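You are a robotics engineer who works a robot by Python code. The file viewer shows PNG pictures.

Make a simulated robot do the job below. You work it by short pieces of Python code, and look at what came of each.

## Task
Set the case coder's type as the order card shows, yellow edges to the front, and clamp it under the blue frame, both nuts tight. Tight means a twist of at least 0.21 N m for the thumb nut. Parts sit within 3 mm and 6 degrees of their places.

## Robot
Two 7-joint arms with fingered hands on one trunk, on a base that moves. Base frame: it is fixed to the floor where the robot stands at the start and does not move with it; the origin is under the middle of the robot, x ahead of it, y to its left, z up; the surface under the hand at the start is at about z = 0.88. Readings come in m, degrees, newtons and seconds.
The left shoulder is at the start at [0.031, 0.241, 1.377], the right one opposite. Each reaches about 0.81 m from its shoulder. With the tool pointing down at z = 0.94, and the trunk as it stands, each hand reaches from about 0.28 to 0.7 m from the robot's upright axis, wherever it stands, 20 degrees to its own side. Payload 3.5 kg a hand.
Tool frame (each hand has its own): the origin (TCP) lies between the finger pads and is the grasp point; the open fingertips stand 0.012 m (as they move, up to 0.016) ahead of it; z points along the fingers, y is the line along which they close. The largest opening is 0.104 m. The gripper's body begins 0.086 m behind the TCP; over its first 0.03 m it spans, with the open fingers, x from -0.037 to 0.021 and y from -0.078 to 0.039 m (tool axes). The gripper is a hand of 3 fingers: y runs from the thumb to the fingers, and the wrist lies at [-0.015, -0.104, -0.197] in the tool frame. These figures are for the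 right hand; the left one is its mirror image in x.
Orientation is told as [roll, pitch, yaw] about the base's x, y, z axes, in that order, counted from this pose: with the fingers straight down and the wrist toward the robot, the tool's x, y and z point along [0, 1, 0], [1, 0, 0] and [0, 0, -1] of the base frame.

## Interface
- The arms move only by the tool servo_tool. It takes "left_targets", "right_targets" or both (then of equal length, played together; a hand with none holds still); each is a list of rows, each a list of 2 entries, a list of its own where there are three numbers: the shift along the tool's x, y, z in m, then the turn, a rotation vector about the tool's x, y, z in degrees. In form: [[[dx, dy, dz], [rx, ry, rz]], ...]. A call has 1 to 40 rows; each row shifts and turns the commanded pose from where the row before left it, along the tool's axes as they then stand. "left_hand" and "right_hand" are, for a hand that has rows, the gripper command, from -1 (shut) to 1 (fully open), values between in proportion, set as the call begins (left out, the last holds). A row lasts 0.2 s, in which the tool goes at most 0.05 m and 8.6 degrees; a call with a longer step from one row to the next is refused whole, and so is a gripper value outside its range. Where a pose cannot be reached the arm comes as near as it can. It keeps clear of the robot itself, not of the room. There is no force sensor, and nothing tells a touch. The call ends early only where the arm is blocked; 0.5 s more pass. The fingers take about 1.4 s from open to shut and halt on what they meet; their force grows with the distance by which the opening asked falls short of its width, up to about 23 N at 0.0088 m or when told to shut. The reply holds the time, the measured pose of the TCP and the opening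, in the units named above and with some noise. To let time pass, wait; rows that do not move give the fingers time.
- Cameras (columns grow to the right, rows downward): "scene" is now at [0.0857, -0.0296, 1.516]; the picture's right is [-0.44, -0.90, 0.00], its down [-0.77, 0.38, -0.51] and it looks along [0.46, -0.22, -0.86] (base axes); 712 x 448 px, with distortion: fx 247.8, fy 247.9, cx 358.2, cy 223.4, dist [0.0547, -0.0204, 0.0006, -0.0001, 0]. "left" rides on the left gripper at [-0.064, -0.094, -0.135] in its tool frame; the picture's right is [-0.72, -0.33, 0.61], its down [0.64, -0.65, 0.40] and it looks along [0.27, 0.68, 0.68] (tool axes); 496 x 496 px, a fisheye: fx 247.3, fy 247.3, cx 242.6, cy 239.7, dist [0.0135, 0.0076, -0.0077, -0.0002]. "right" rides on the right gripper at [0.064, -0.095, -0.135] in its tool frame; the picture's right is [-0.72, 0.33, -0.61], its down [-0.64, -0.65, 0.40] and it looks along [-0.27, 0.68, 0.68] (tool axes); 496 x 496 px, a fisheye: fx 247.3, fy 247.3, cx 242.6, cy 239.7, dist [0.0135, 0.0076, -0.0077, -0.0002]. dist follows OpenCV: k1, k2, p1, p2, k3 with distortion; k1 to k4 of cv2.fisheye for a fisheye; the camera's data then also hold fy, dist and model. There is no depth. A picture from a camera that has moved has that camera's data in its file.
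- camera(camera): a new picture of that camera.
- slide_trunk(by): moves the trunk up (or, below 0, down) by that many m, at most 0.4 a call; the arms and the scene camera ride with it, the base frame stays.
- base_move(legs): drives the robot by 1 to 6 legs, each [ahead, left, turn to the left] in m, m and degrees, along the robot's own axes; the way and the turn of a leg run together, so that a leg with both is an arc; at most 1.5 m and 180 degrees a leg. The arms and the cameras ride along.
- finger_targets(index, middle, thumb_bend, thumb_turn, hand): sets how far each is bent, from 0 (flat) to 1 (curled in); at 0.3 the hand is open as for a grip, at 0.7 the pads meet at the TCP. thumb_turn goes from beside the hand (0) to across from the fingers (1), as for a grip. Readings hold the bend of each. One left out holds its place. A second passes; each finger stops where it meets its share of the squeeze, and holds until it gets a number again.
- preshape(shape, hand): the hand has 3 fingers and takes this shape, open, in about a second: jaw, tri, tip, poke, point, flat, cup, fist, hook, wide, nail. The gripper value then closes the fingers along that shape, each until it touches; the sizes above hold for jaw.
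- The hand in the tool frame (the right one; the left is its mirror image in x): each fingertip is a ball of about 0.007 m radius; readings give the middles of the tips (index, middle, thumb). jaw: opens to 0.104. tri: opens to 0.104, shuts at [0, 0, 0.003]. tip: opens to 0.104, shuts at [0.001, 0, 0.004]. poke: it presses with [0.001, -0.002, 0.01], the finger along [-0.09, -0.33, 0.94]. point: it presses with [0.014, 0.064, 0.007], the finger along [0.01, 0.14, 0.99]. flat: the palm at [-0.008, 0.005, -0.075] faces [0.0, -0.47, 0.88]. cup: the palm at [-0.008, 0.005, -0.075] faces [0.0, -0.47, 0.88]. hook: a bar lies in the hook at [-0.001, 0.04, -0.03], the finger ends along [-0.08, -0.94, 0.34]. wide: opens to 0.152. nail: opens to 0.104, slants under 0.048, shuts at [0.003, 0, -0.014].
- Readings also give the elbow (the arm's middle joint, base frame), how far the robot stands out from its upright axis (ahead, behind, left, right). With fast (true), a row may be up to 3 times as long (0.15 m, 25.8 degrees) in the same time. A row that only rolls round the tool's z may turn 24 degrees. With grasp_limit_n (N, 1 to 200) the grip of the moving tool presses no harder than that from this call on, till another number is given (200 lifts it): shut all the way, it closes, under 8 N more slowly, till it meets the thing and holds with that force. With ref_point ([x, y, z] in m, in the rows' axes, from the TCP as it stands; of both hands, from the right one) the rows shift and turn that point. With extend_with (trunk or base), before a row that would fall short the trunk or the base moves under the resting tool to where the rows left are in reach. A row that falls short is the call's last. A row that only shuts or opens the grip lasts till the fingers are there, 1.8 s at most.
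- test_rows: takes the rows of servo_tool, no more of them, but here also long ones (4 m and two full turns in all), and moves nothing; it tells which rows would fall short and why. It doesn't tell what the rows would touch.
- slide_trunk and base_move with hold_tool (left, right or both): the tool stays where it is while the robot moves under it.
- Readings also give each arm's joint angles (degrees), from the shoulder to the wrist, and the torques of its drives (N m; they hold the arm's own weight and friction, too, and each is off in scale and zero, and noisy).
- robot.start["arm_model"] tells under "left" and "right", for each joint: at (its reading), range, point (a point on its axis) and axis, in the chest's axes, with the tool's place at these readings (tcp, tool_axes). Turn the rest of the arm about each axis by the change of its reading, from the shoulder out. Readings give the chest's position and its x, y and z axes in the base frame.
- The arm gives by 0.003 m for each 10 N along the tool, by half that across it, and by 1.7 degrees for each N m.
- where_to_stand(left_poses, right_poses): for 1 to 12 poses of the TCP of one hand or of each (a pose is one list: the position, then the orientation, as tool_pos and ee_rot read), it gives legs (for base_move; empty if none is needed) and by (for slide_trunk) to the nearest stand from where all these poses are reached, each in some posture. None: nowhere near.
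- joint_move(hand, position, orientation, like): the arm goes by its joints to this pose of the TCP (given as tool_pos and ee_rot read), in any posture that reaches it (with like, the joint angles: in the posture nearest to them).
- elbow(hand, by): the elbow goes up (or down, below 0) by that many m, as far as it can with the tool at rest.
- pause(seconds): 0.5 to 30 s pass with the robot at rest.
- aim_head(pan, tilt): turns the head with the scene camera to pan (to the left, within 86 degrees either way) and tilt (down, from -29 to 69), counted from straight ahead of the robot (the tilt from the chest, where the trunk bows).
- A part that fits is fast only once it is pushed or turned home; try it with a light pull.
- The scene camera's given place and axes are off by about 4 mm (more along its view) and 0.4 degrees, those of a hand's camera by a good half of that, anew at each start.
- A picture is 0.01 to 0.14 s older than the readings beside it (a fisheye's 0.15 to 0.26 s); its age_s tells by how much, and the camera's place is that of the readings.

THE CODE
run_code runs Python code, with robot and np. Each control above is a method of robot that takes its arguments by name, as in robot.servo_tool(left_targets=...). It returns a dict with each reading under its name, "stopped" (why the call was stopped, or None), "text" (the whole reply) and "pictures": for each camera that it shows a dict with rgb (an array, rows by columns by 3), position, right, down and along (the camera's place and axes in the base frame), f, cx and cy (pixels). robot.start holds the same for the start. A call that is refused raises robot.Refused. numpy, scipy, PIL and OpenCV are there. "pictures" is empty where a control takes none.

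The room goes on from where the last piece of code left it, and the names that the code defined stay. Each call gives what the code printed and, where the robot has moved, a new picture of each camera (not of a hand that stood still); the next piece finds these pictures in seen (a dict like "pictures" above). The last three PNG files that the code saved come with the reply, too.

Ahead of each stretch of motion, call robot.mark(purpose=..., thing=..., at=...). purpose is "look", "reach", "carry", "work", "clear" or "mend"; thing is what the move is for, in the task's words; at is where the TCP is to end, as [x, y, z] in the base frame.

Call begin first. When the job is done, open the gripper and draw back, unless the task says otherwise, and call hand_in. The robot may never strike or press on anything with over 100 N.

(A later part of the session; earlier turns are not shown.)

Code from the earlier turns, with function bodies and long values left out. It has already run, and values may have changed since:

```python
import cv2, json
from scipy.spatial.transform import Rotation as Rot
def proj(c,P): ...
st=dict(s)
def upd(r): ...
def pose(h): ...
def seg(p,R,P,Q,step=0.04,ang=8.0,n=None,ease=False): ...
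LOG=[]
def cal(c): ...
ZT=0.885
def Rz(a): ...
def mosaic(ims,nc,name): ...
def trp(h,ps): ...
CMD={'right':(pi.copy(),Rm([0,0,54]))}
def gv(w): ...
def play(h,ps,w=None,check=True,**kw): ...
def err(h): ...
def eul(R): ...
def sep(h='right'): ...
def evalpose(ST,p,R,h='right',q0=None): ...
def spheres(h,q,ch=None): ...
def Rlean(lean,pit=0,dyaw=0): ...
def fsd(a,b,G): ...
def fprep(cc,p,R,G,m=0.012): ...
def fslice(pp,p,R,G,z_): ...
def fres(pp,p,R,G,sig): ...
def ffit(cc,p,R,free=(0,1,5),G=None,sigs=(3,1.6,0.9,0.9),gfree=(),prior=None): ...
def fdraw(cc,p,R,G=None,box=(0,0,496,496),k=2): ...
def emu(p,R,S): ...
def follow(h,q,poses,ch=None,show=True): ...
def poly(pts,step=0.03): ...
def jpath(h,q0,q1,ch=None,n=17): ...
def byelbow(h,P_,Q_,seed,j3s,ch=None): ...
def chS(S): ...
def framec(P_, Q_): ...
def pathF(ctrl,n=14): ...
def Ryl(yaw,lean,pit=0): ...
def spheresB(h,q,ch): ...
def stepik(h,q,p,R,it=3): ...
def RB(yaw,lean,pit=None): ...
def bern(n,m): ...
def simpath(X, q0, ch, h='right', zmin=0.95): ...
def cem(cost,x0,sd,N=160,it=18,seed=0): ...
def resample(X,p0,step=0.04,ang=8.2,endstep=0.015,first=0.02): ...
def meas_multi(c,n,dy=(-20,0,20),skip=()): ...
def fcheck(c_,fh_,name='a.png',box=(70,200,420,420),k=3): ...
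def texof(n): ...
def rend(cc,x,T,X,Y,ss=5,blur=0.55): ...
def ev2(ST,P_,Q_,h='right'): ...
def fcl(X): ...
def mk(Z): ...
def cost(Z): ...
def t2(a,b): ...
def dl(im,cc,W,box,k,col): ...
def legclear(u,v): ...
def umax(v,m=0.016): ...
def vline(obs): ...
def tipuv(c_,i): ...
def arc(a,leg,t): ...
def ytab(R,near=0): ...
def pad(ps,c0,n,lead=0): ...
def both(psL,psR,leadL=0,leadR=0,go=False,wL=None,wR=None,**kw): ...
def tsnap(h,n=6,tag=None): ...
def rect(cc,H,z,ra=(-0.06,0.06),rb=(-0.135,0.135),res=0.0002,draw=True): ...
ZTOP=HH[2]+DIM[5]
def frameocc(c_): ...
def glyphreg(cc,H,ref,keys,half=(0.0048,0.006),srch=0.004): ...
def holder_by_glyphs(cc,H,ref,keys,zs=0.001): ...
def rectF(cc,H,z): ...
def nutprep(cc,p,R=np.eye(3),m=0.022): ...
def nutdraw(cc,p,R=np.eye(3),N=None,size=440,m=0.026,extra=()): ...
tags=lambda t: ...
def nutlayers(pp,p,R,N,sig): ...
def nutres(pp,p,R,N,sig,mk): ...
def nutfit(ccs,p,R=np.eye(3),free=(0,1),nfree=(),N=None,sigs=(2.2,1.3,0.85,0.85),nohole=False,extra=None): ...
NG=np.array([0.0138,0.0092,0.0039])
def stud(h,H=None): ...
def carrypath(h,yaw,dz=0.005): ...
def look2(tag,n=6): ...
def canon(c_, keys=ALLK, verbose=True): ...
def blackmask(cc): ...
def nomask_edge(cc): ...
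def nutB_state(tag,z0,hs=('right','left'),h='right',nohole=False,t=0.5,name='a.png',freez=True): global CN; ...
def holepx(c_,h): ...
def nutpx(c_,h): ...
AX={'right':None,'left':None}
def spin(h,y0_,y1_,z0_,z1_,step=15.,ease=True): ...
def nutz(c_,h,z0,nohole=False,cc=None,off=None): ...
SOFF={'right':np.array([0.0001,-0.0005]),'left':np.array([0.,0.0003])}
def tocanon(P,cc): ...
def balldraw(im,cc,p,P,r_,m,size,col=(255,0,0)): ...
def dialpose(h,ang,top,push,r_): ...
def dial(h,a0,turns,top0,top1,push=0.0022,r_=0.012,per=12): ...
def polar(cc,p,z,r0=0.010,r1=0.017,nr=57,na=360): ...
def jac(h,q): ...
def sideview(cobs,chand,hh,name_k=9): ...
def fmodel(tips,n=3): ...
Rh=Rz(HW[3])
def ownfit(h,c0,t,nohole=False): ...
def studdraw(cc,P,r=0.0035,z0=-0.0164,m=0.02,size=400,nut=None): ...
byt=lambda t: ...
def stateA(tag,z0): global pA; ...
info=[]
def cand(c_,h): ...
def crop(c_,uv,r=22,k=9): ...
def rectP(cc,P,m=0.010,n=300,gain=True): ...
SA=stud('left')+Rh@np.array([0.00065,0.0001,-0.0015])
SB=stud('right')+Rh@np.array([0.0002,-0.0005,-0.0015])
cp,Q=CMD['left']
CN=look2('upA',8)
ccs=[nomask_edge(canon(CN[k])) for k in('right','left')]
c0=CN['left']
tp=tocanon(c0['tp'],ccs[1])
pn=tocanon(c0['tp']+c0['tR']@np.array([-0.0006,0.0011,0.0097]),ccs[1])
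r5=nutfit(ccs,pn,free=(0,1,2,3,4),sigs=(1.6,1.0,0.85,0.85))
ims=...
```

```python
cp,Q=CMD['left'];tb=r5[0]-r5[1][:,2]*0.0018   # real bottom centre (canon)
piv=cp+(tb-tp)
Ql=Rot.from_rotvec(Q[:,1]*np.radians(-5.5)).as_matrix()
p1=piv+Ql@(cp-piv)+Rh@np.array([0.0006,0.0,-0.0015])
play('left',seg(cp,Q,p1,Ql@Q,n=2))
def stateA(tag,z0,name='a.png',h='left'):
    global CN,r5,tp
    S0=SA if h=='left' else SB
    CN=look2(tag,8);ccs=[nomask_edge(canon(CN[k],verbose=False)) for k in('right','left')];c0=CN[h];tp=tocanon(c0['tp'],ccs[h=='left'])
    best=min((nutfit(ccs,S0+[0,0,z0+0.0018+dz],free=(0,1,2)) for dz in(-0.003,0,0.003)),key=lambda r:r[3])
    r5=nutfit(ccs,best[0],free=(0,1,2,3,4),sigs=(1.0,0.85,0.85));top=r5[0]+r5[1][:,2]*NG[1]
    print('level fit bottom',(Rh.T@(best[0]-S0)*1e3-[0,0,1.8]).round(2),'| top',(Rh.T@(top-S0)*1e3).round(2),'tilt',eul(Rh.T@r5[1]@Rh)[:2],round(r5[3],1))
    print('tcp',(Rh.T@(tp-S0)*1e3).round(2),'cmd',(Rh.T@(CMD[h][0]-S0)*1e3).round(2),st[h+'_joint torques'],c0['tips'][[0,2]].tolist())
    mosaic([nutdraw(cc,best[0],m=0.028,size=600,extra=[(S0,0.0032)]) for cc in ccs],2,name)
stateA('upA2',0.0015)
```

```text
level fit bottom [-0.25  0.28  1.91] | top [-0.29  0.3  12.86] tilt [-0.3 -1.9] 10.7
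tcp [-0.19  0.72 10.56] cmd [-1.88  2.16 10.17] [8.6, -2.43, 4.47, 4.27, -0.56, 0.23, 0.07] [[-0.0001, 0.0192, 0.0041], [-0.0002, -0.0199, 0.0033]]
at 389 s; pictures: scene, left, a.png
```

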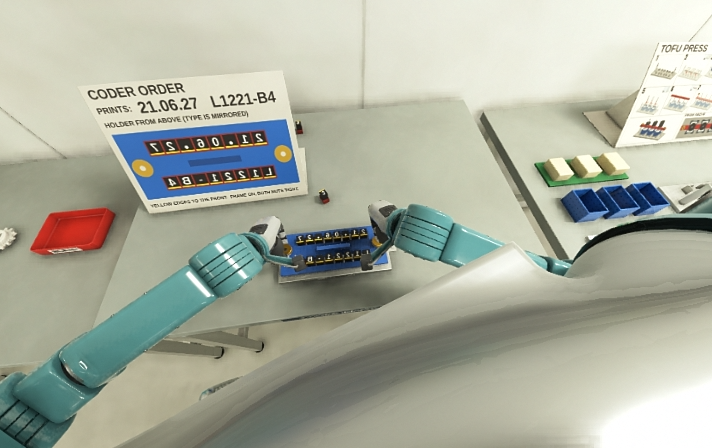

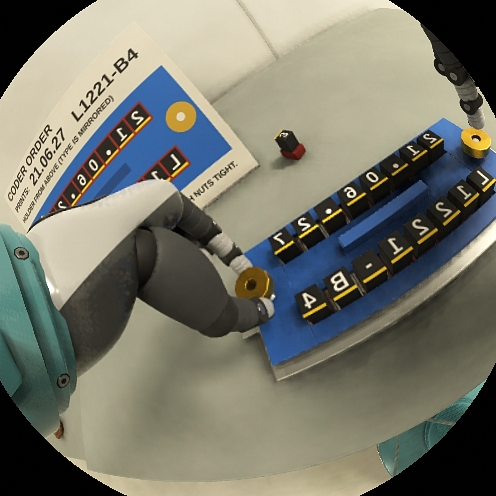

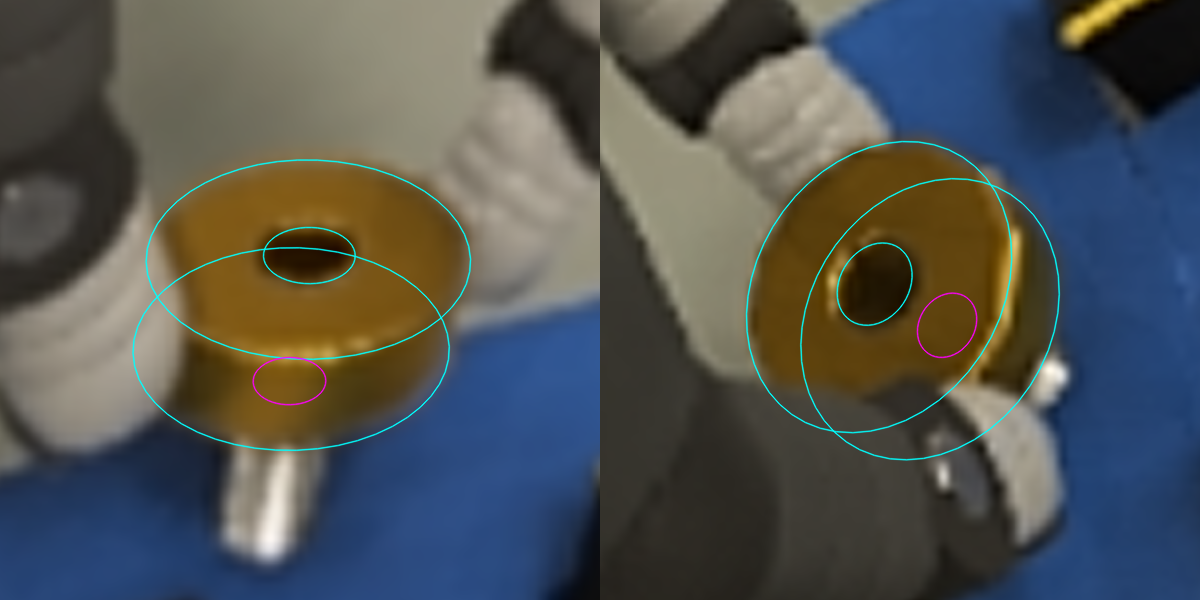

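```python
robot.mark(purpose='carry',thing='left thumb nut',at=(SA+[0,0,0.002]).tolist())
cp,Q=CMD['left']
W=[(0.0005,-0.0001,-0.0010),(0.0005,-0.0001,-0.0028),(0.0005,-0.0001,-0.0048)]
play('left',[(cp+Rh@np.array(w),Q) for w in W])
stateA('onA4',-0.002)
```

```text
level fit bottom [-0.17 -0.02 -2.94] | top [-0.39 -0.41  8.06] tilt [ 6.56 -0.81] 10.2
tcp [0.11 0.69 5.27] cmd [-1.38  2.06  5.37] [8.57, -1.85, 4.35, 4.42, -0.51, 0.27, 0.11] [[-0.0001, 0.0192, 0.0041], [-0.0011, -0.0194, 0.0031]]
at 391 s; pictures: scene, left, a.png
```

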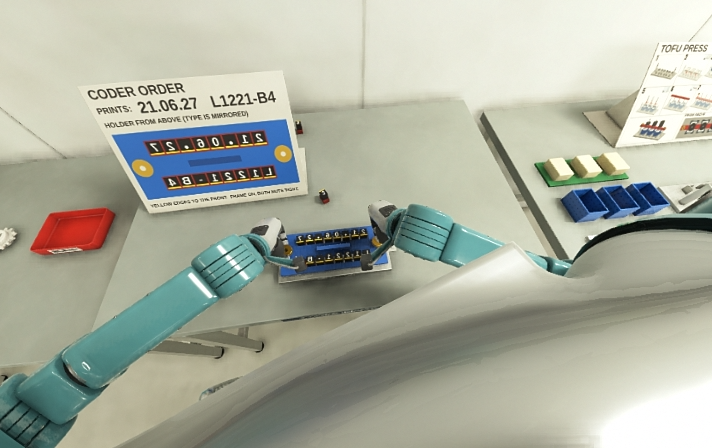

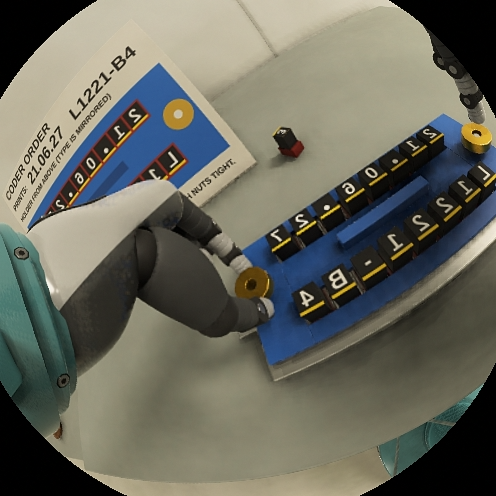

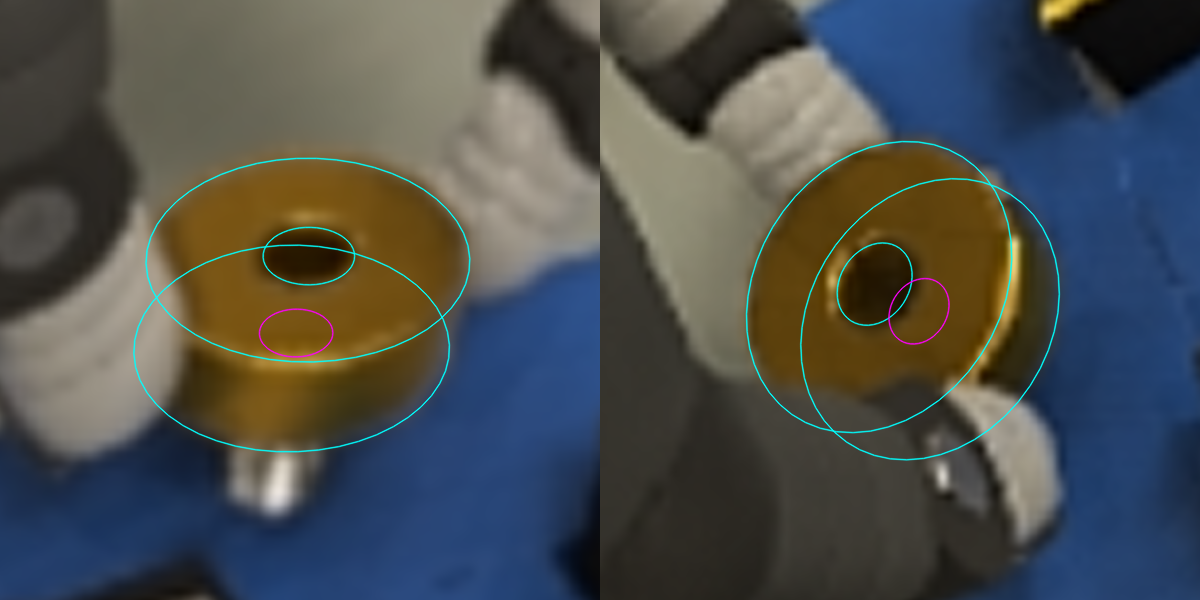

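```python
cp,Q=CMD['left']
W=[(0.0,0.0001,-0.0020),(0.0001,0.0002,-0.0040),(0.0001,0.0002,-0.0056)]
play('left',[(cp+Rh@np.array(w),Q) for w in W])
stateA('onA5',-0.007);print(err('left'))
```

```text
level fit bottom [ 0.63  0.36 -8.65] | top [0.71 0.2  2.33] tilt [5.51 2.39] 10.0
tcp [ 0.51  1.05 -0.22] cmd [-1.28  2.26 -0.23] [8.44, -2.1, 4.24, 4.51, -0.39, 0.25, 0.07] [[-0.0001, 0.0192, 0.0041], [-0.0011, -0.0194, 0.0031]]
(array([-0.9,  0.7,  0. ]), array([-0. ,  0. , -0.1]))
at 392 s; pictures: scene, left, a.png
```

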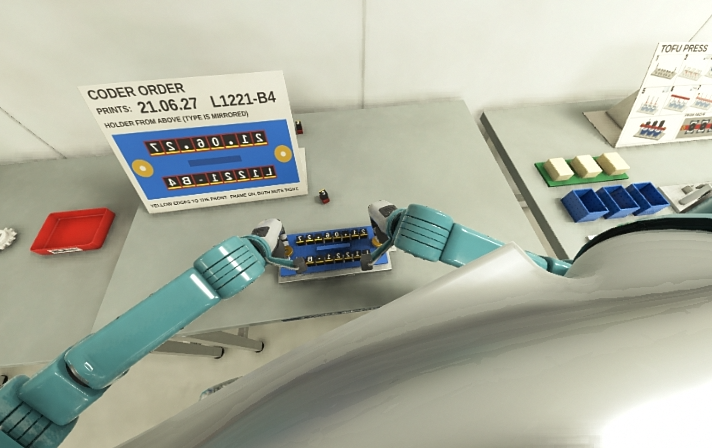

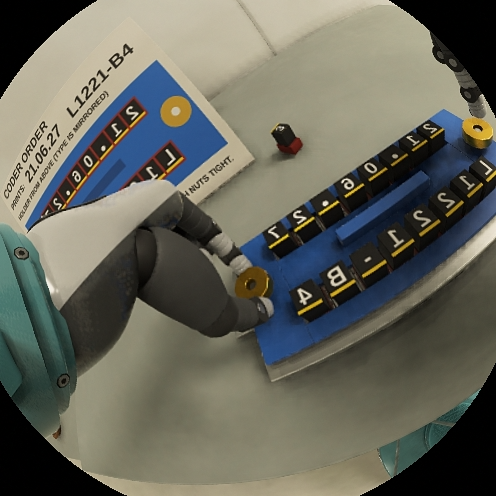

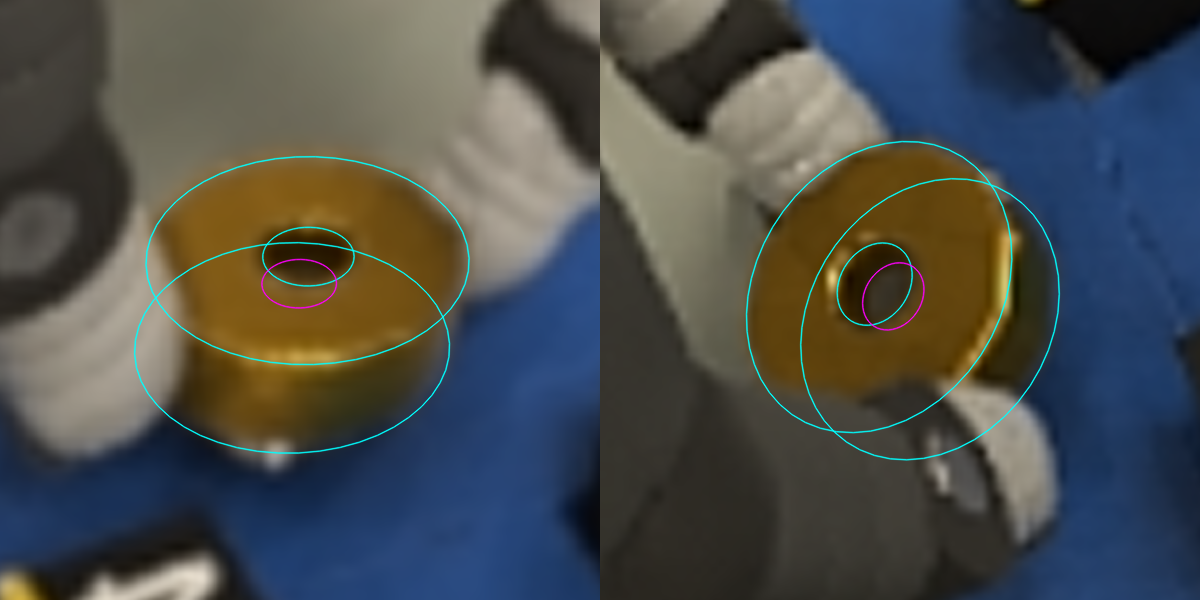

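```python
def rectG(cc,P,m=0.045,n=720):
    a=np.linspace(m,-m,n);A,B=np.meshgrid(a,a,indexing='ij');W=P+A[...,None]*Rh[:,0]+B[...,None]*Rh[:,1];uv=proj(cc,W).astype(np.float32)
    im=np.clip(cv2.remap(cc['rgb'],uv[...,0],uv[...,1],cv2.INTER_CUBIC).astype(float)**0.7*5.5,0,255).astype(np.uint8)
    for k in range(-40,41,10):
        x=int(round((m-k*1e-3)/(2*m)*(n-1)));im[x,::3]=(0,255,0);im[::3,x]=(0,255,0);cv2.putText(im,str(k),(x+2,12),0,0.4,(255,255,0));cv2.putText(im,str(k),(2,x-2),0,0.4,(255,255,0))
    return im
mosaic([rectG(canon(byt('upAL')),np.r_[SA[:2],ZTOP]),rectG(canon(byt('upAR')),np.r_[SB[:2],ZTOP])],2,'a.png')
for h,ys in(('left',(45,55,65)),('right',(-40,-50,-60))):
    p,R=pose(h)
    for y in ys:
        ps=seg(p,R,p,Ryl(y,0),ang=8);print(h,y,trp(h,ps)[:230])
```

```text
left holder [-0.9   1.81  1.25  0.09] 16 0.13
  right holder [0.29 0.61 0.22 0.07] 16 0.07
left 45 every row is in reach
left 55 every row is in reach
left 65 every row is in reach
right -40 every row is in reach
right -50 every row is in reach
right -60 right hand would fall short: row 9 (row 9: joint 6, 7 at its end (1 is at the shoulder); short by 0.001 m and 5.0 degrees; the last pose is in reach with the trunk moved by 0.05 m; with extend_with the robot looks for a place from
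at 392 s; pictures: scene, a.png
```

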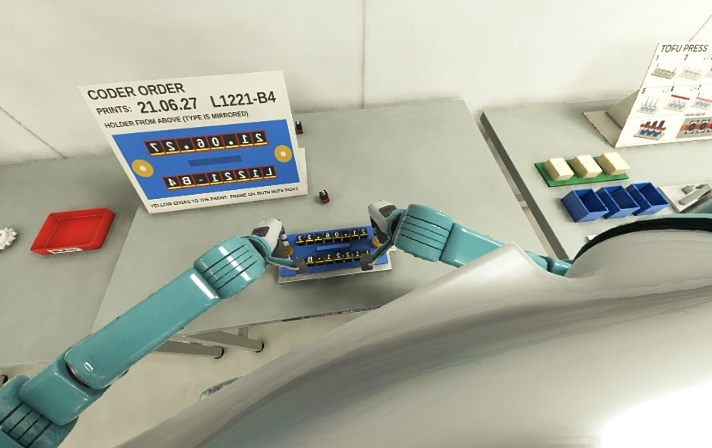

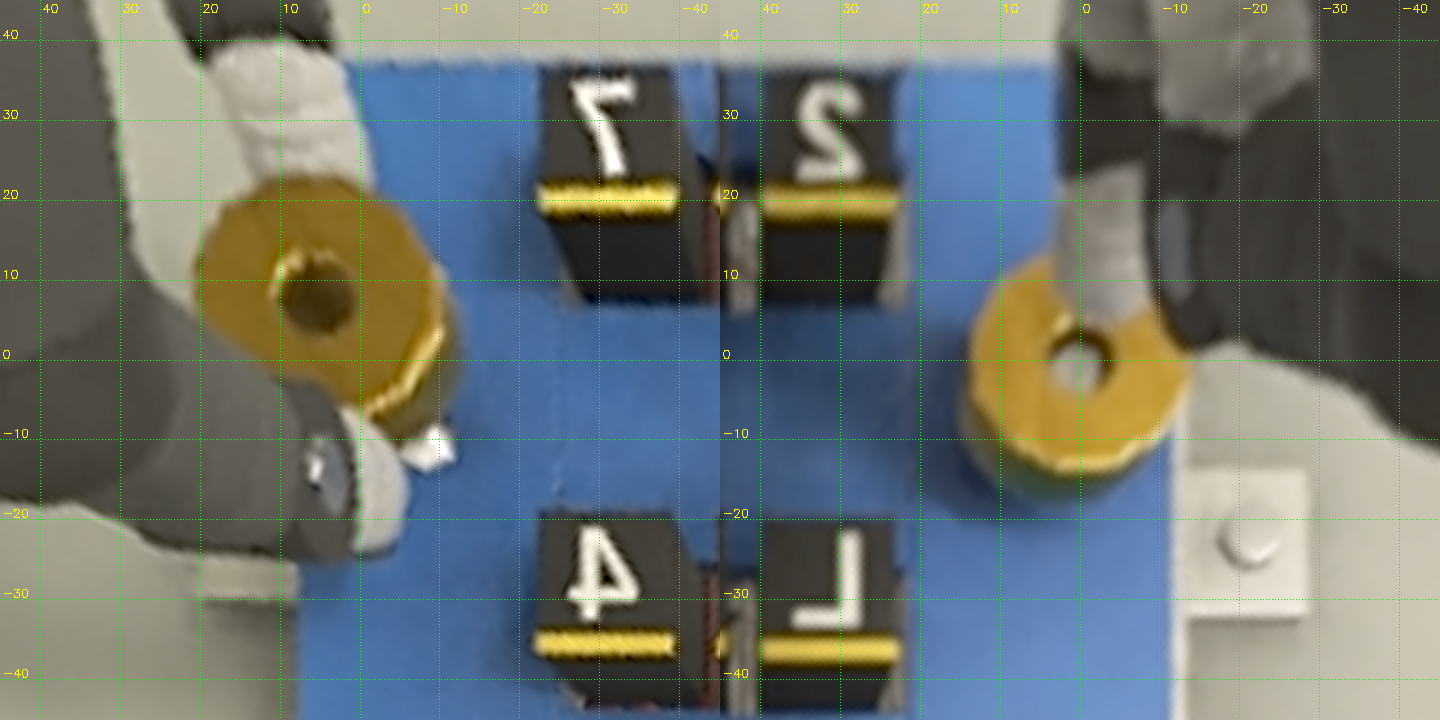

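```python
def fclear(h,yaw,hz,half):
    tips=np.array([[0,half-0.0004,0.0041],[0,0,0],[0,-half-0.0004,0.0031]]);S=fmodel(tips,7);Q=Rh.T@Ryl(yaw,0);W=(S[:,:3]-[0,-0.0004,0.0036])@Q.T+[0,0,-hz]
    inw=W[:,1]*(1 if h=='right' else -1);i0=0.023 if h=='right' else 0.0223
    d=np.stack([np.maximum(0,i0-inw),np.maximum(0,np.maximum(0.019-abs(W[:,0]),abs(W[:,0])-0.037)),np.maximum(0,W[:,2])],1)
    return (np.linalg.norm(d,axis=1)-S[:,3]).min()*1e3
for hz in(0.002,0.004,0.006,0.008):
    for half in(0.0193,0.0223):
        print('h',hz,half,'left',[(y,round(float(fclear('left',y,hz,half)),1)) for y in(65,55,45,40,35,30,-25,-30,-35,-40,-50)])
for yl,yr in((45,35),(35,35),(0,0),(-35,-35),(-35,-45),(20,20),(-15,-20)):
    PL=np.r_[SA[:2],0.932];PR=np.r_[SB[:2],0.932]
    both(seg(*CMD['left'],PL,Ryl(yl,0)),seg(*CMD['right'],PR,Ryl(yr,0)))
```

```text
h 0.002 0.0193 left [(65, 3.8), (55, 1.7), (45, 1.6), (40, 2.3), (35, 3.5), (30, 5.0), (-25, 6.0), (-30, 4.3), (-35, 2.6), (-40, 1.2), (-50, -0.2)]
h 0.002 0.0223 left [(65, 2.3), (55, -0.7), (45, -0.9), (40, 0.3), (35, 1.9), (30, 3.6), (-25, 5.1), (-30, 3.2), (-35, 1.4), (-40, -0.3), (-50, -2.3)]
h 0.004 0.0193 left [(65, 3.1), (55, 0.7), (45, 0.5), (40, 1.4), (35, 2.8), (30, 4.4), (-25, 5.2), (-30, 3.4), (-35, 1.7), (-40, 0.2), (-50, -1.5)]
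h 0.004 0.0223 left [(65, 1.9), (55, -1.3), (45, -1.5), (40, -0.2), (35, 1.4), (30, 3.1), (-25, 4.3), (-30, 2.3), (-35, 0.4), (-40, -1.3), (-50, -3.3)]
h 0.006 0.0193 left [(65, 2.6), (55, -0.0), (45, -0.2), (40, 0.8), (35, 2.3), (30, 3.9), (-25, 4.5), (-30, 2.5), (-35, 0.8), (-40, -0.9), (-50, -2.9)]
h 0.006 0.0223 left [(65, 1.3), (55, -2.3), (45, -2.5), (40, -1.0), (35, 0.7), (30, 2.6), (-25, 3.6), (-30, 1.5), (-35, -0.5), (-40, -2.2), (-50, -4.8)]
h 0.008 0.0193 left [(65, 1.9), (55, -1.1), (45, -1.3), (40, -0.1), (35, 1.5), (30, 3.2), (-25, 3.7), (-30, 1.7), (-35, -0.2), (-40, -1.9), (-50, -4.0)]
h 0.008 0.0223 left [(65, 0.8), (55, -2.8), (45, -3.0), (40, -1.6), (35, 0.1), (30, 2.0), (-25, 2.8), (-30, 0.6), (-35, -1.4), (-40, -3.1), (-50, -5.8)]
rows 6 arms 0.057 card 0.158 [  34.    7.  -71.  103.   -5. -110.   91.] [ -2.  46. -37. 136.   9. -70.  41.] ok
rows 4 arms 0.055 card 0.158 [  35.   11.  -72.  107.   -3. -104.   86.] [ -2.  46. -37. 136.   9. -70.  41.] ok
rows 2 arms 0.028 card 0.157 [ 41.  25. -77. 114.  11. -79.  63.] [ -4.  27. -38. 135. -16. -94.  61.] ok
rows 6 arms 0.047 card 0.158 [ 53.  32. -84. 110.  36. -53.  29.] [  -2.   10.  -37.  126.  -35. -113.   77.] ok
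rows 7 arms 0.046 card 0.158 [ 53.  32. -84. 110.  36. -53.  29.] [  -4.    1.  -32.  123.  -43. -114.   77.] ok
rows 2 arms 0.048 card 0.158 [ 38.  17. -75. 111.   2. -94.  76.] [ -4.  38. -37. 137.  -3. -81.  50.] ok
rows 4 arms 0.036 card 0.158 [ 45.  29. -79. 113.  20. -68.  50.] [  -3.   17.  -38.  130.  -28. -106.   70.] ok
at 392 s; pictures: scene
```

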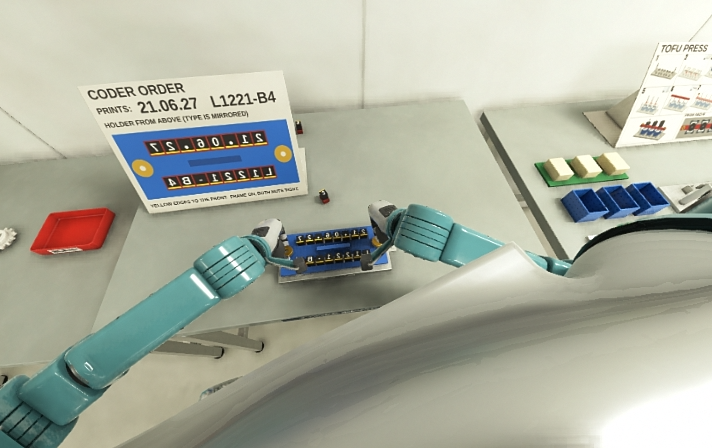

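```python
AX['left']=(SA+Rh@np.array([-0.0016,0.0013,0]))[:2]
c0=CN['right'];cc=canon(c0);tpr=tocanon(c0['tp'],cc);print('right real',(Rh.T@(tpr-SB)*1e3).round(2),'cmd',(Rh.T@(CMD['right'][0]-SB)*1e3).round(2),'AX',(Rh.T@(np.r_[AX['right'],SB[2]]-SB)*1e3).round(2))
cp,Q=CMD['left'];ax=np.r_[AX['left'],cp[2]]
ps=[(ax+Rz(-a)@(cp-ax)+[0,0,-z],Rz(-a)@Q) for a,z in((4,0.0008),(12,0.0013),(20,0.0014),(28,0.0015),(35,0.0016))]
robot.mark(purpose='work',thing='left thumb nut',at=ps[-1][0].tolist())
play('left',ps)
stateA('turnA1',-0.009);print(err('left'))
```

```text
right holder [0.34 0.61 0.21 0.05] 16 0.08
right real [ 0.26 -0.65 20.69] cmd [ 1.49  0.61 21.2 ] AX [0.59 0.55 0.  ]
level fit bottom [ 0.2  -0.09 -8.46] | top [ 0.25 -0.13  2.65] tilt [ 3.3  -2.35] 9.4
tcp [ 1.01 -0.11 -1.5 ] cmd [-0.79  1.91 -1.83] [9.27, -0.65, 5.14, 3.41, -0.23, 0.34, 0.05] [[-0.0001, 0.0192, 0.0041], [-0.0011, -0.0194, 0.0031]]
(array([ 0.4, -0.2,  2.5]), array([ 0.13, -0.15, -0.  ]))
at 394 s; pictures: scene, left, a.png
```

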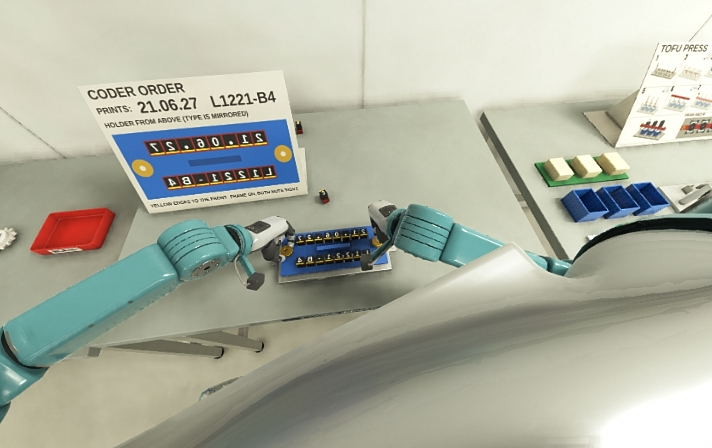

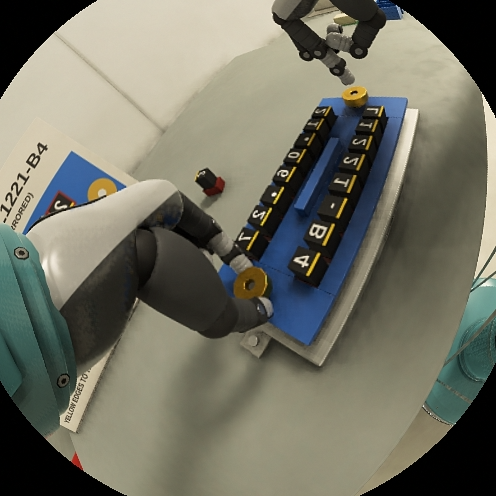

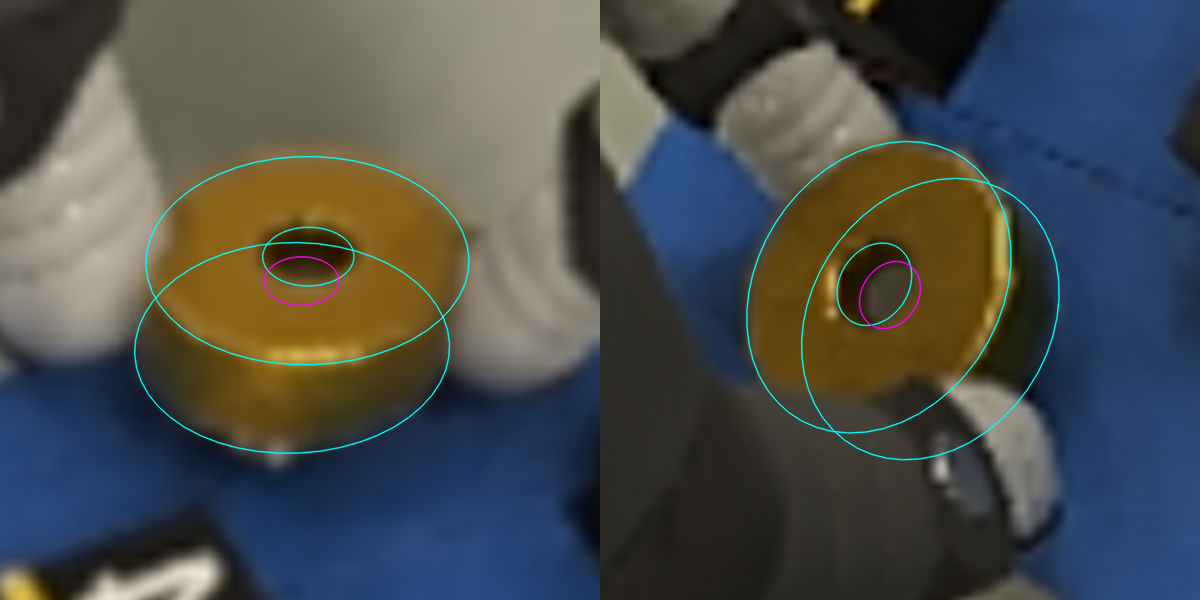

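```python
OFF={'left':np.array([-0.0017,0.0015,0.0]),'right':np.array([0.0011,0.0011,0.0005])};S0={'left':SA,'right':SB}
TOP={'left':0.0026,'right':0.0015}    # nut top above the stud top
def gpos(h,dep=0.0025): return S0[h]+Rh@(OFF[h]+[0.0005,0,TOP[h]-dep+0.0036])
YW={'left':[36,-35],'right':[36,-36]}
robot.mark(purpose='reach',thing='both thumb nuts',at=gpos('right').tolist())
upd(robot.preshape(shape='tip',hand='right'))
cp,Q=CMD['left'];PL=gpos('left');QL=Ryl(YW['left'][0],0)
rv=Rot.from_matrix(QL@Q.T).as_rotvec();L=[(cp,Q)]+[(cp+(PL-cp)*min(1,a*2.2),Rot.from_rotvec(rv*a).as_matrix()@Q) for a in np.linspace(0,1,9)[1:]]
cr,Qr=CMD['right'];PR=gpos('right');QR=Ryl(YW['right'][0],0)
Rr=seg(cr,Qr,np.r_[PR[:2],cr[2]-0.002],QR,n=5)+[(np.r_[PR[:2],z],QR) for z in(cr[2]-0.007,cr[2]-0.012,PR[2]+0.002,PR[2])]
both(L,Rr,go=True,wL=0.030,wR=0.030)
def both_state(tag,name='a.png',views=None):
    global CN,CC
    CN={k:tsnap(k,7,tag+k[0].upper()) for k in('right','left')};CC={k:nomask_edge(canon(CN[k],verbose=False)) for k in CN};ims=[];out={}
    for h in('left','right'):
        zs=[]
        for k in('left','right'):
            P=S0[h]+[0,0,TOP[h]-NG[1]];uv=proj(CC[k],P).ravel()
            if not(20<uv[0]<476 and 20<uv[1]<476) or np.hypot(uv[0]-243,uv[1]-240)>255: continue
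            r_=min((nutfit([CC[k]],P+[0,0,dz],free=(2,),nohole=True,sigs=(1.6,1.0,0.85)) for dz in(-0.001,0.001)),key=lambda r:r[3]);zs.append((k,round((r_[0][2]+NG[1]-S0[h][2])*1e3,2),round(float(r_[3]),1)))
            ims.append(nutdraw(CC[k],r_[0],m=0.036,size=480,extra=[(S0[h],0.0032)]))
        tp=tocanon(CN[h]['tp'],CC[h]);out[h]=zs
        print(h,'top',zs,'tcp',(Rh.T@(tp-S0[h])*1e3).round(1),'cmd',(Rh.T@(CMD[h][0]-S0[h])*1e3).round(1),'yaw',round(ytab(CN[h]['tR']),1),'tips',(CN[h]['tips'][[0,2]]*1e3).round(1).tolist(),'tq',st[h+'_joint torques'][3:])
    mosaic(ims,len(ims),name);return out
both_state('c0')
```

```text
rows 9 arms 0.076 card 0.158 [  37.   12.  -74.  107.   -1. -105.   88.] [ -2.  46. -36. 136.  10. -69.  39.] ok
left top [('left', np.float64(3.66), 5.8), ('right', np.float64(1.51), 11.6)] tcp [0.3 0.2 3.9] cmd [-1.2  1.5  3.7] yaw 36.0 tips [[-0.5, 20.9, 4.0], [0.0, -21.7, 2.8]] tq [3.96, -0.62, -0.05, 0.03]
right top [('right', np.float64(1.36), 4.6)] tcp [0.  1.4 3.2] cmd [1.6 1.1 3.1] yaw 35.9 tips [[1.1, 21.9, 3.6], [0.6, -23.2, 3.3]] tq [4.19, -0.26, 0.52, 0.12]
at 398 s; pictures: scene, right, left, a.png
```

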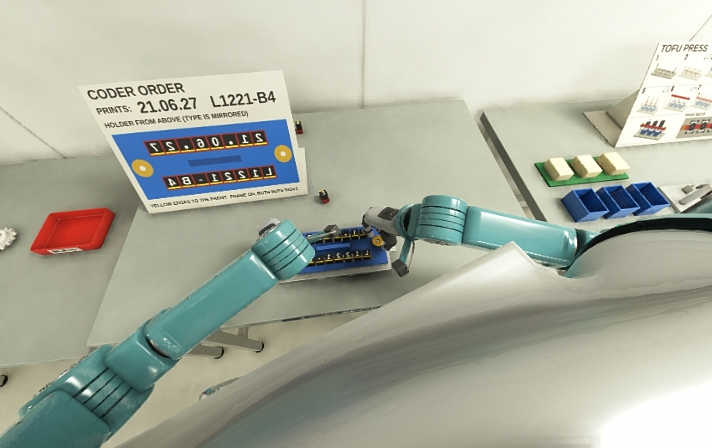

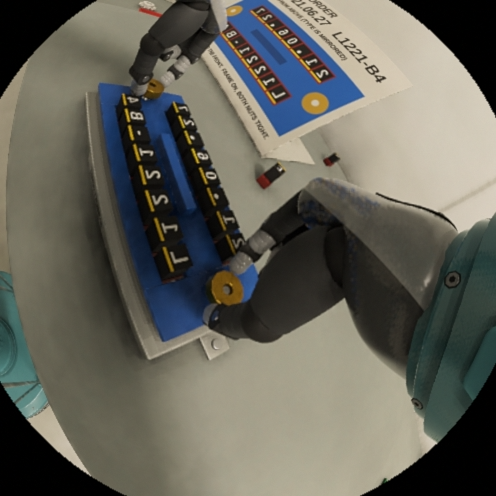

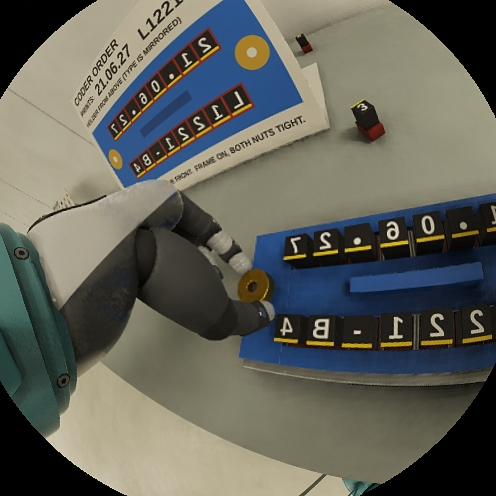

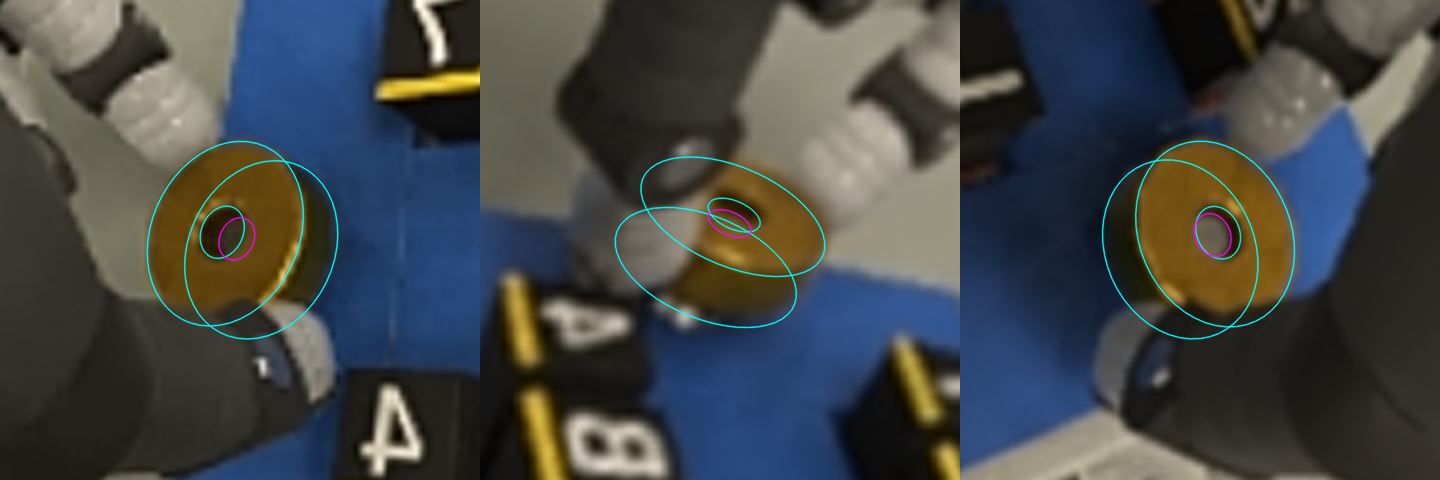

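```python
def srows(h,y1,P1,lead=True,first=8.0):
    # optional grip row, a short first row that also takes the small shift, then pure rolls
    p,R=CMD[h];y0=ytab(R);d=y1-y0;sg=np.sign(d);rest=abs(d)-first;a=min(24.0,rest/2.55)
    steps=[first,a,a,rest-2*a];rows=[[[0,0,0],[0,0,0]]] if lead else []
    for i,s_ in enumerate(steps): rows.append([(R.T@(P1-p)).tolist() if i==0 else [0,0,0],[0,0,float(-sg*s_)]])
    return rows,(P1.copy(),Ryl(y1,0))
TURN={'left':0.,'right':0.}
def stroke(hs,close,y,P,lim=9,wopen=0.030,test=False):
    kw={};new={}
    for h in hs:
        kw[h+'_targets'],new[h]=srows(h,y[h],P[h]);kw[h+'_hand']=gv(0.010 if close else wopen)
        if close: TURN[h]+=ytab(CMD[h][1])-y[h]
    if test:
        t=robot.test_rows(**{k:v for k,v in kw.items() if 'targets' in k})['text'];assert 'fall short' not in t,t
    if close: kw['grasp_limit_n']=lim
    r=upd(robot.servo_tool(**kw));CMD.update(new)
    assert not r.get('stopped'),r['text']
    return r
HS2=('left','right')
OFF['right']=np.array([0.0015,0.0001,0.0003])
robot.mark(purpose='work',thing='both thumb nuts',at=gpos('right').tolist())
stroke(HS2,True,{h:YW[h][1] for h in HS2},{'left':gpos('left')-[0,0,0.0012],'right':gpos('right')-[0,0,0.0003]},test=True)
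both_state('c1');print(TURN,st['clock'])
```

```text
left top [('left', np.float64(2.61), 9.6)] tcp [ 1.4 -0.2  1.8] cmd [-1.2  1.5  2.5] yaw -34.7 tips [[-1.3, 18.1, 4.4], [-1.0, -18.9, 1.9]] tq [2.91, 0.15, 0.29, 0.07]
right top [('left', np.float64(1.42), 11.8), ('right', np.float64(2.05), 6.2)] tcp [0.1 0.6 4.1] cmd [2.  0.1 2.6] yaw -35.8 tips [[0.0, 17.0, 3.9], [-0.2, -18.3, 2.0]] tq [3.3, -0.49, -0.24, 0.09]
{'left': np.float64(71.00000000000003), 'right': np.float64(72.0)} 399.5
at 399 s; pictures: scene, right, left, a.png
```

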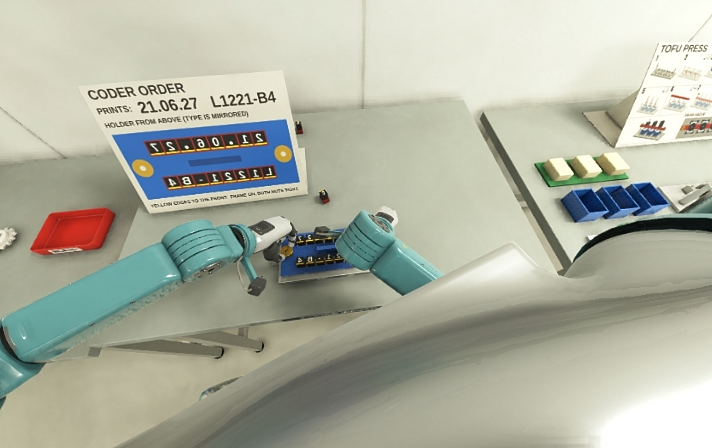

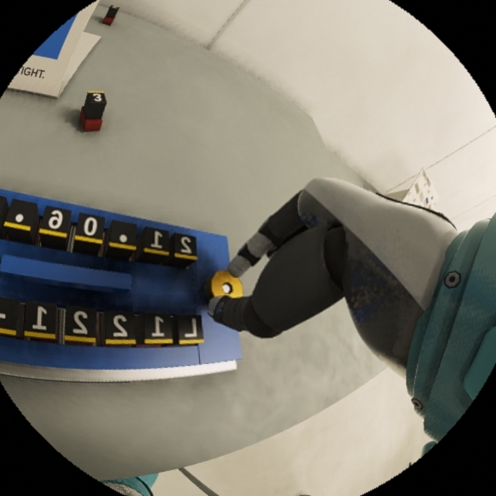

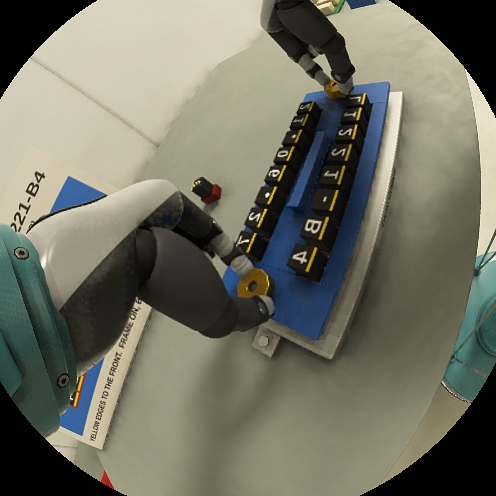

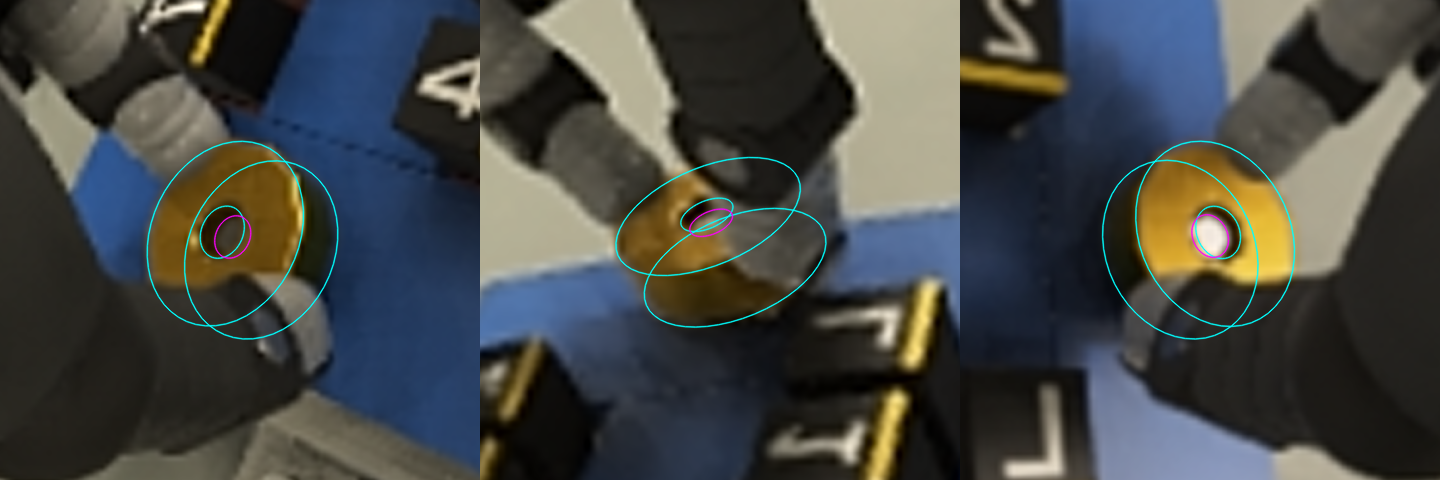

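```python
def nutrect(cc,h,top,m=0.018,n=432):
    a=np.linspace(m,-m,n);A,B=np.meshgrid(a,a,indexing='ij');W=S0[h]+[0,0,top]+A[...,None]*Rh[:,0]+B[...,None]*Rh[:,1];uv=proj(cc,W).astype(np.float32)
    return np.clip(cv2.remap(cc['rgb'],uv[...,0],uv[...,1],cv2.INTER_LANCZOS4).astype(float)**0.8*3.6,0,255).astype(np.uint8)
def phase(cc,h,top):
    # radius of the gold outline on the side turned away from the camera -> 12th harmonic
    P=S0[h]+[0,0,top-0.0007];an=np.radians(np.arange(0,360,1.5));r=np.linspace(0.0105,0.0175,57)
    W=P+r[None,:,None]*(np.cos(an)[:,None,None]*Rh[:,0]+np.sin(an)[:,None,None]*Rh[:,1]);uv=proj(cc,W).astype(np.float32)
    im=cv2.remap(cc['rgb'].astype(np.float32),uv[...,0],uv[...,1],cv2.INTER_CUBIC);g=im[...,0]-im[...,2]
    gi,go=g[:,:8].mean(1),g[:,-8:].mean(1);f=np.clip((g-go[:,None])/(gi-go+1e-6)[:,None],-0.2,1.2);R_=r[0]+f.sum(1)*(r[1]-r[0])
    d=Rh.T@(P-cc['position']);az=np.arctan2(d[1],d[0]);ok=(gi-go>40)&(np.cos(an-az)>-0.15)&(abs(R_-0.0138)<0.0018)
    X=np.c_[np.ones_like(an),np.cos(an),np.sin(an),np.cos(2*an),np.sin(2*an),np.cos(12*an),np.sin(12*an)]
    for _ in range(3):
        c=np.linalg.lstsq(np.vstack([X[ok],np.diag([0,.1,.1,1,1,0,0])]),np.r_[R_[ok],np.zeros(7)],rcond=None)[0];res=R_-X@c;ok&=abs(res)<max(2.5*res[ok].std(),0.00012)
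    return round(float(np.degrees(np.arctan2(c[6],c[5]))/12%30),1),round(float(np.hypot(c[5],c[6])*1e3),2),int(ok.sum()),round(float(res[ok].std()*1e3),2)
ims=[]
for h,top in(('left',0.0028),('right',0.0014)):
    for t in(['turnA1','c0','c1'] if h=='left' else ['upA','c0','c1']):
        cc=canon(byt(t+h[0].upper()),verbose=False);ims.append(nutrect(cc,h,top));print(h,t,phase(cc,h,top))
mosaic(ims,3,'a.png')
```

```text
left turnA1 (19.1, 0.13, 118, 0.16)
left c0 (19.0, 0.05, 131, 0.19)
left c1 (25.1, 0.26, 88, 0.2)
right upA (16.4, 0.15, 91, 0.34)
right c0 (20.0, 0.11, 114, 0.12)
right c1 (8.8, 0.14, 108, 0.41)
at 399 s; pictures: a.png
```

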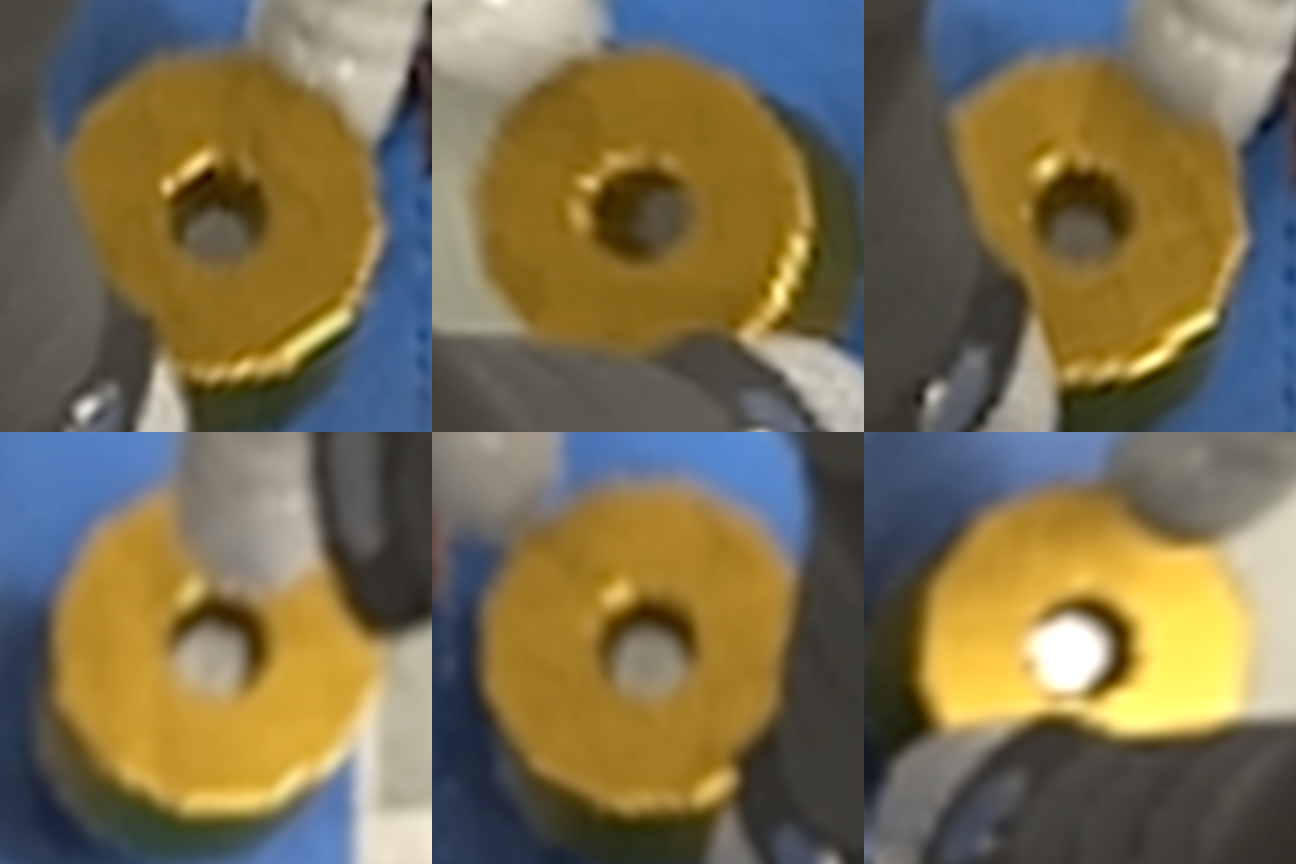

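```python
PITCH=0.002;DEP={'left':0.0035,'right':0.0038};OFF['right']=np.array([0.0015,0.0001,-0.0004])
TOP={'left':0.0025,'right':0.0011}
def window(h,marg=1.2):
    hz=0.0015-(TOP[h]-DEP[h])   # stem top above the tip centres
    hi=max(y for y in range(20,41) if all(fclear(h,y_,hz,0.022)>=marg for y_ in range(20,y+1)));lo=min(y for y in range(-40,-19) if all(fclear(h,y_,hz,0.022)>=marg for y_ in range(y,-19)))
    return hi,lo
def cycle(hs=HS2,push={},lim=9,log=True):
    Wd={h:window(h) for h in hs}
    stroke(hs,False,{h:Wd[h][0] for h in hs},{h:gpos(h,DEP[h]) for h in hs})
    stroke(hs,True,{h:Wd[h][1] for h in hs},{h:gpos(h,DEP[h])-[0,0,push.get(h,0.0003)] for h in hs},lim=lim)
    for h in hs:
        TOP[h]-=PITCH*(Wd[h][0]-Wd[h][1])/360
        if log: print(h,Wd[h],'sep',round(sep(h)*1e3,1),err(h),st[h+'_joint torques'][4:],end=' || ')
    print(st['clock'])
for i in range(3): cycle(push={'left':0.001})
both_state('c4');print(TOP,TURN,[phase(CC[h],h,TOP[h]) for h in HS2])
mosaic([nutrect(CC[h],h,TOP[h]) for h in HS2],2,'b.png')
```

```text
left (37, -35) sep 35.0 (array([ 1.8, -0.4,  1.5]), array([ 0.2 , -0.11, -0.3 ])) [-0.02, 0.5, 0.11] || right (34, -37) sep 36.4 (array([-1.8,  1.6,  0.3]), array([ 0.19, -0.11, -0.  ])) [-0.53, 0.55, 0.2] || 403.6
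left (36, -34) sep 36.3 (array([ 0.8, -1. ,  0.5]), array([-0.02, -0.14, -0.2 ])) [-0.07, 0.65, 0.06] || right (34, -37) sep 36.4 (array([-1.8,  1.2,  1.6]), array([0.2 , 0.25, 0.  ])) [-0.47, 0.29, 0.15] || 407.8
left (36, -34) sep 35.6 (array([ 0.1, -1.2,  1.1]), array([-0.12,  0.16,  0.  ])) [0.02, 0.23, 0.09] || right (33, -36) sep 36.4 (array([-1.8,  1.3, -0.4]), array([0.17, 0.11, 0.3 ])) [-0.66, 0.34, 0.13] || 412.5
left top [('left', np.float64(1.88), 9.0)] tcp [ 1.1 -0.2  0.9] cmd [-1.2  1.5  0.8] yaw -34.0 tips [[-0.1, 17.5, 4.3], [0.2, -18.1, 3.3]] tq [3.49, 0.02, 0.23, 0.09]
right top [('left', np.float64(-2.15), 10.4), ('right', np.float64(0.92), 6.3)] tcp [ 0.   0.3 -1.3] cmd [ 2.   0.1 -0.6] yaw -35.7 tips [[0.7, 17.0, 4.4], [-0.3, -19.3, 2.6]] tq [4.88, -0.66, 0.34, 0.13]
{'left': 0.001322222222222222, 'right': -7.222222222222222e-05} {'left': np.float64(283.0), 'right': np.float64(283.0)} [(10.0, 0.01, 107, 0.58), (2.5, 0.08, 112, 0.35)]
at 413 s; pictures: scene, right, left, a.png, b.png
```

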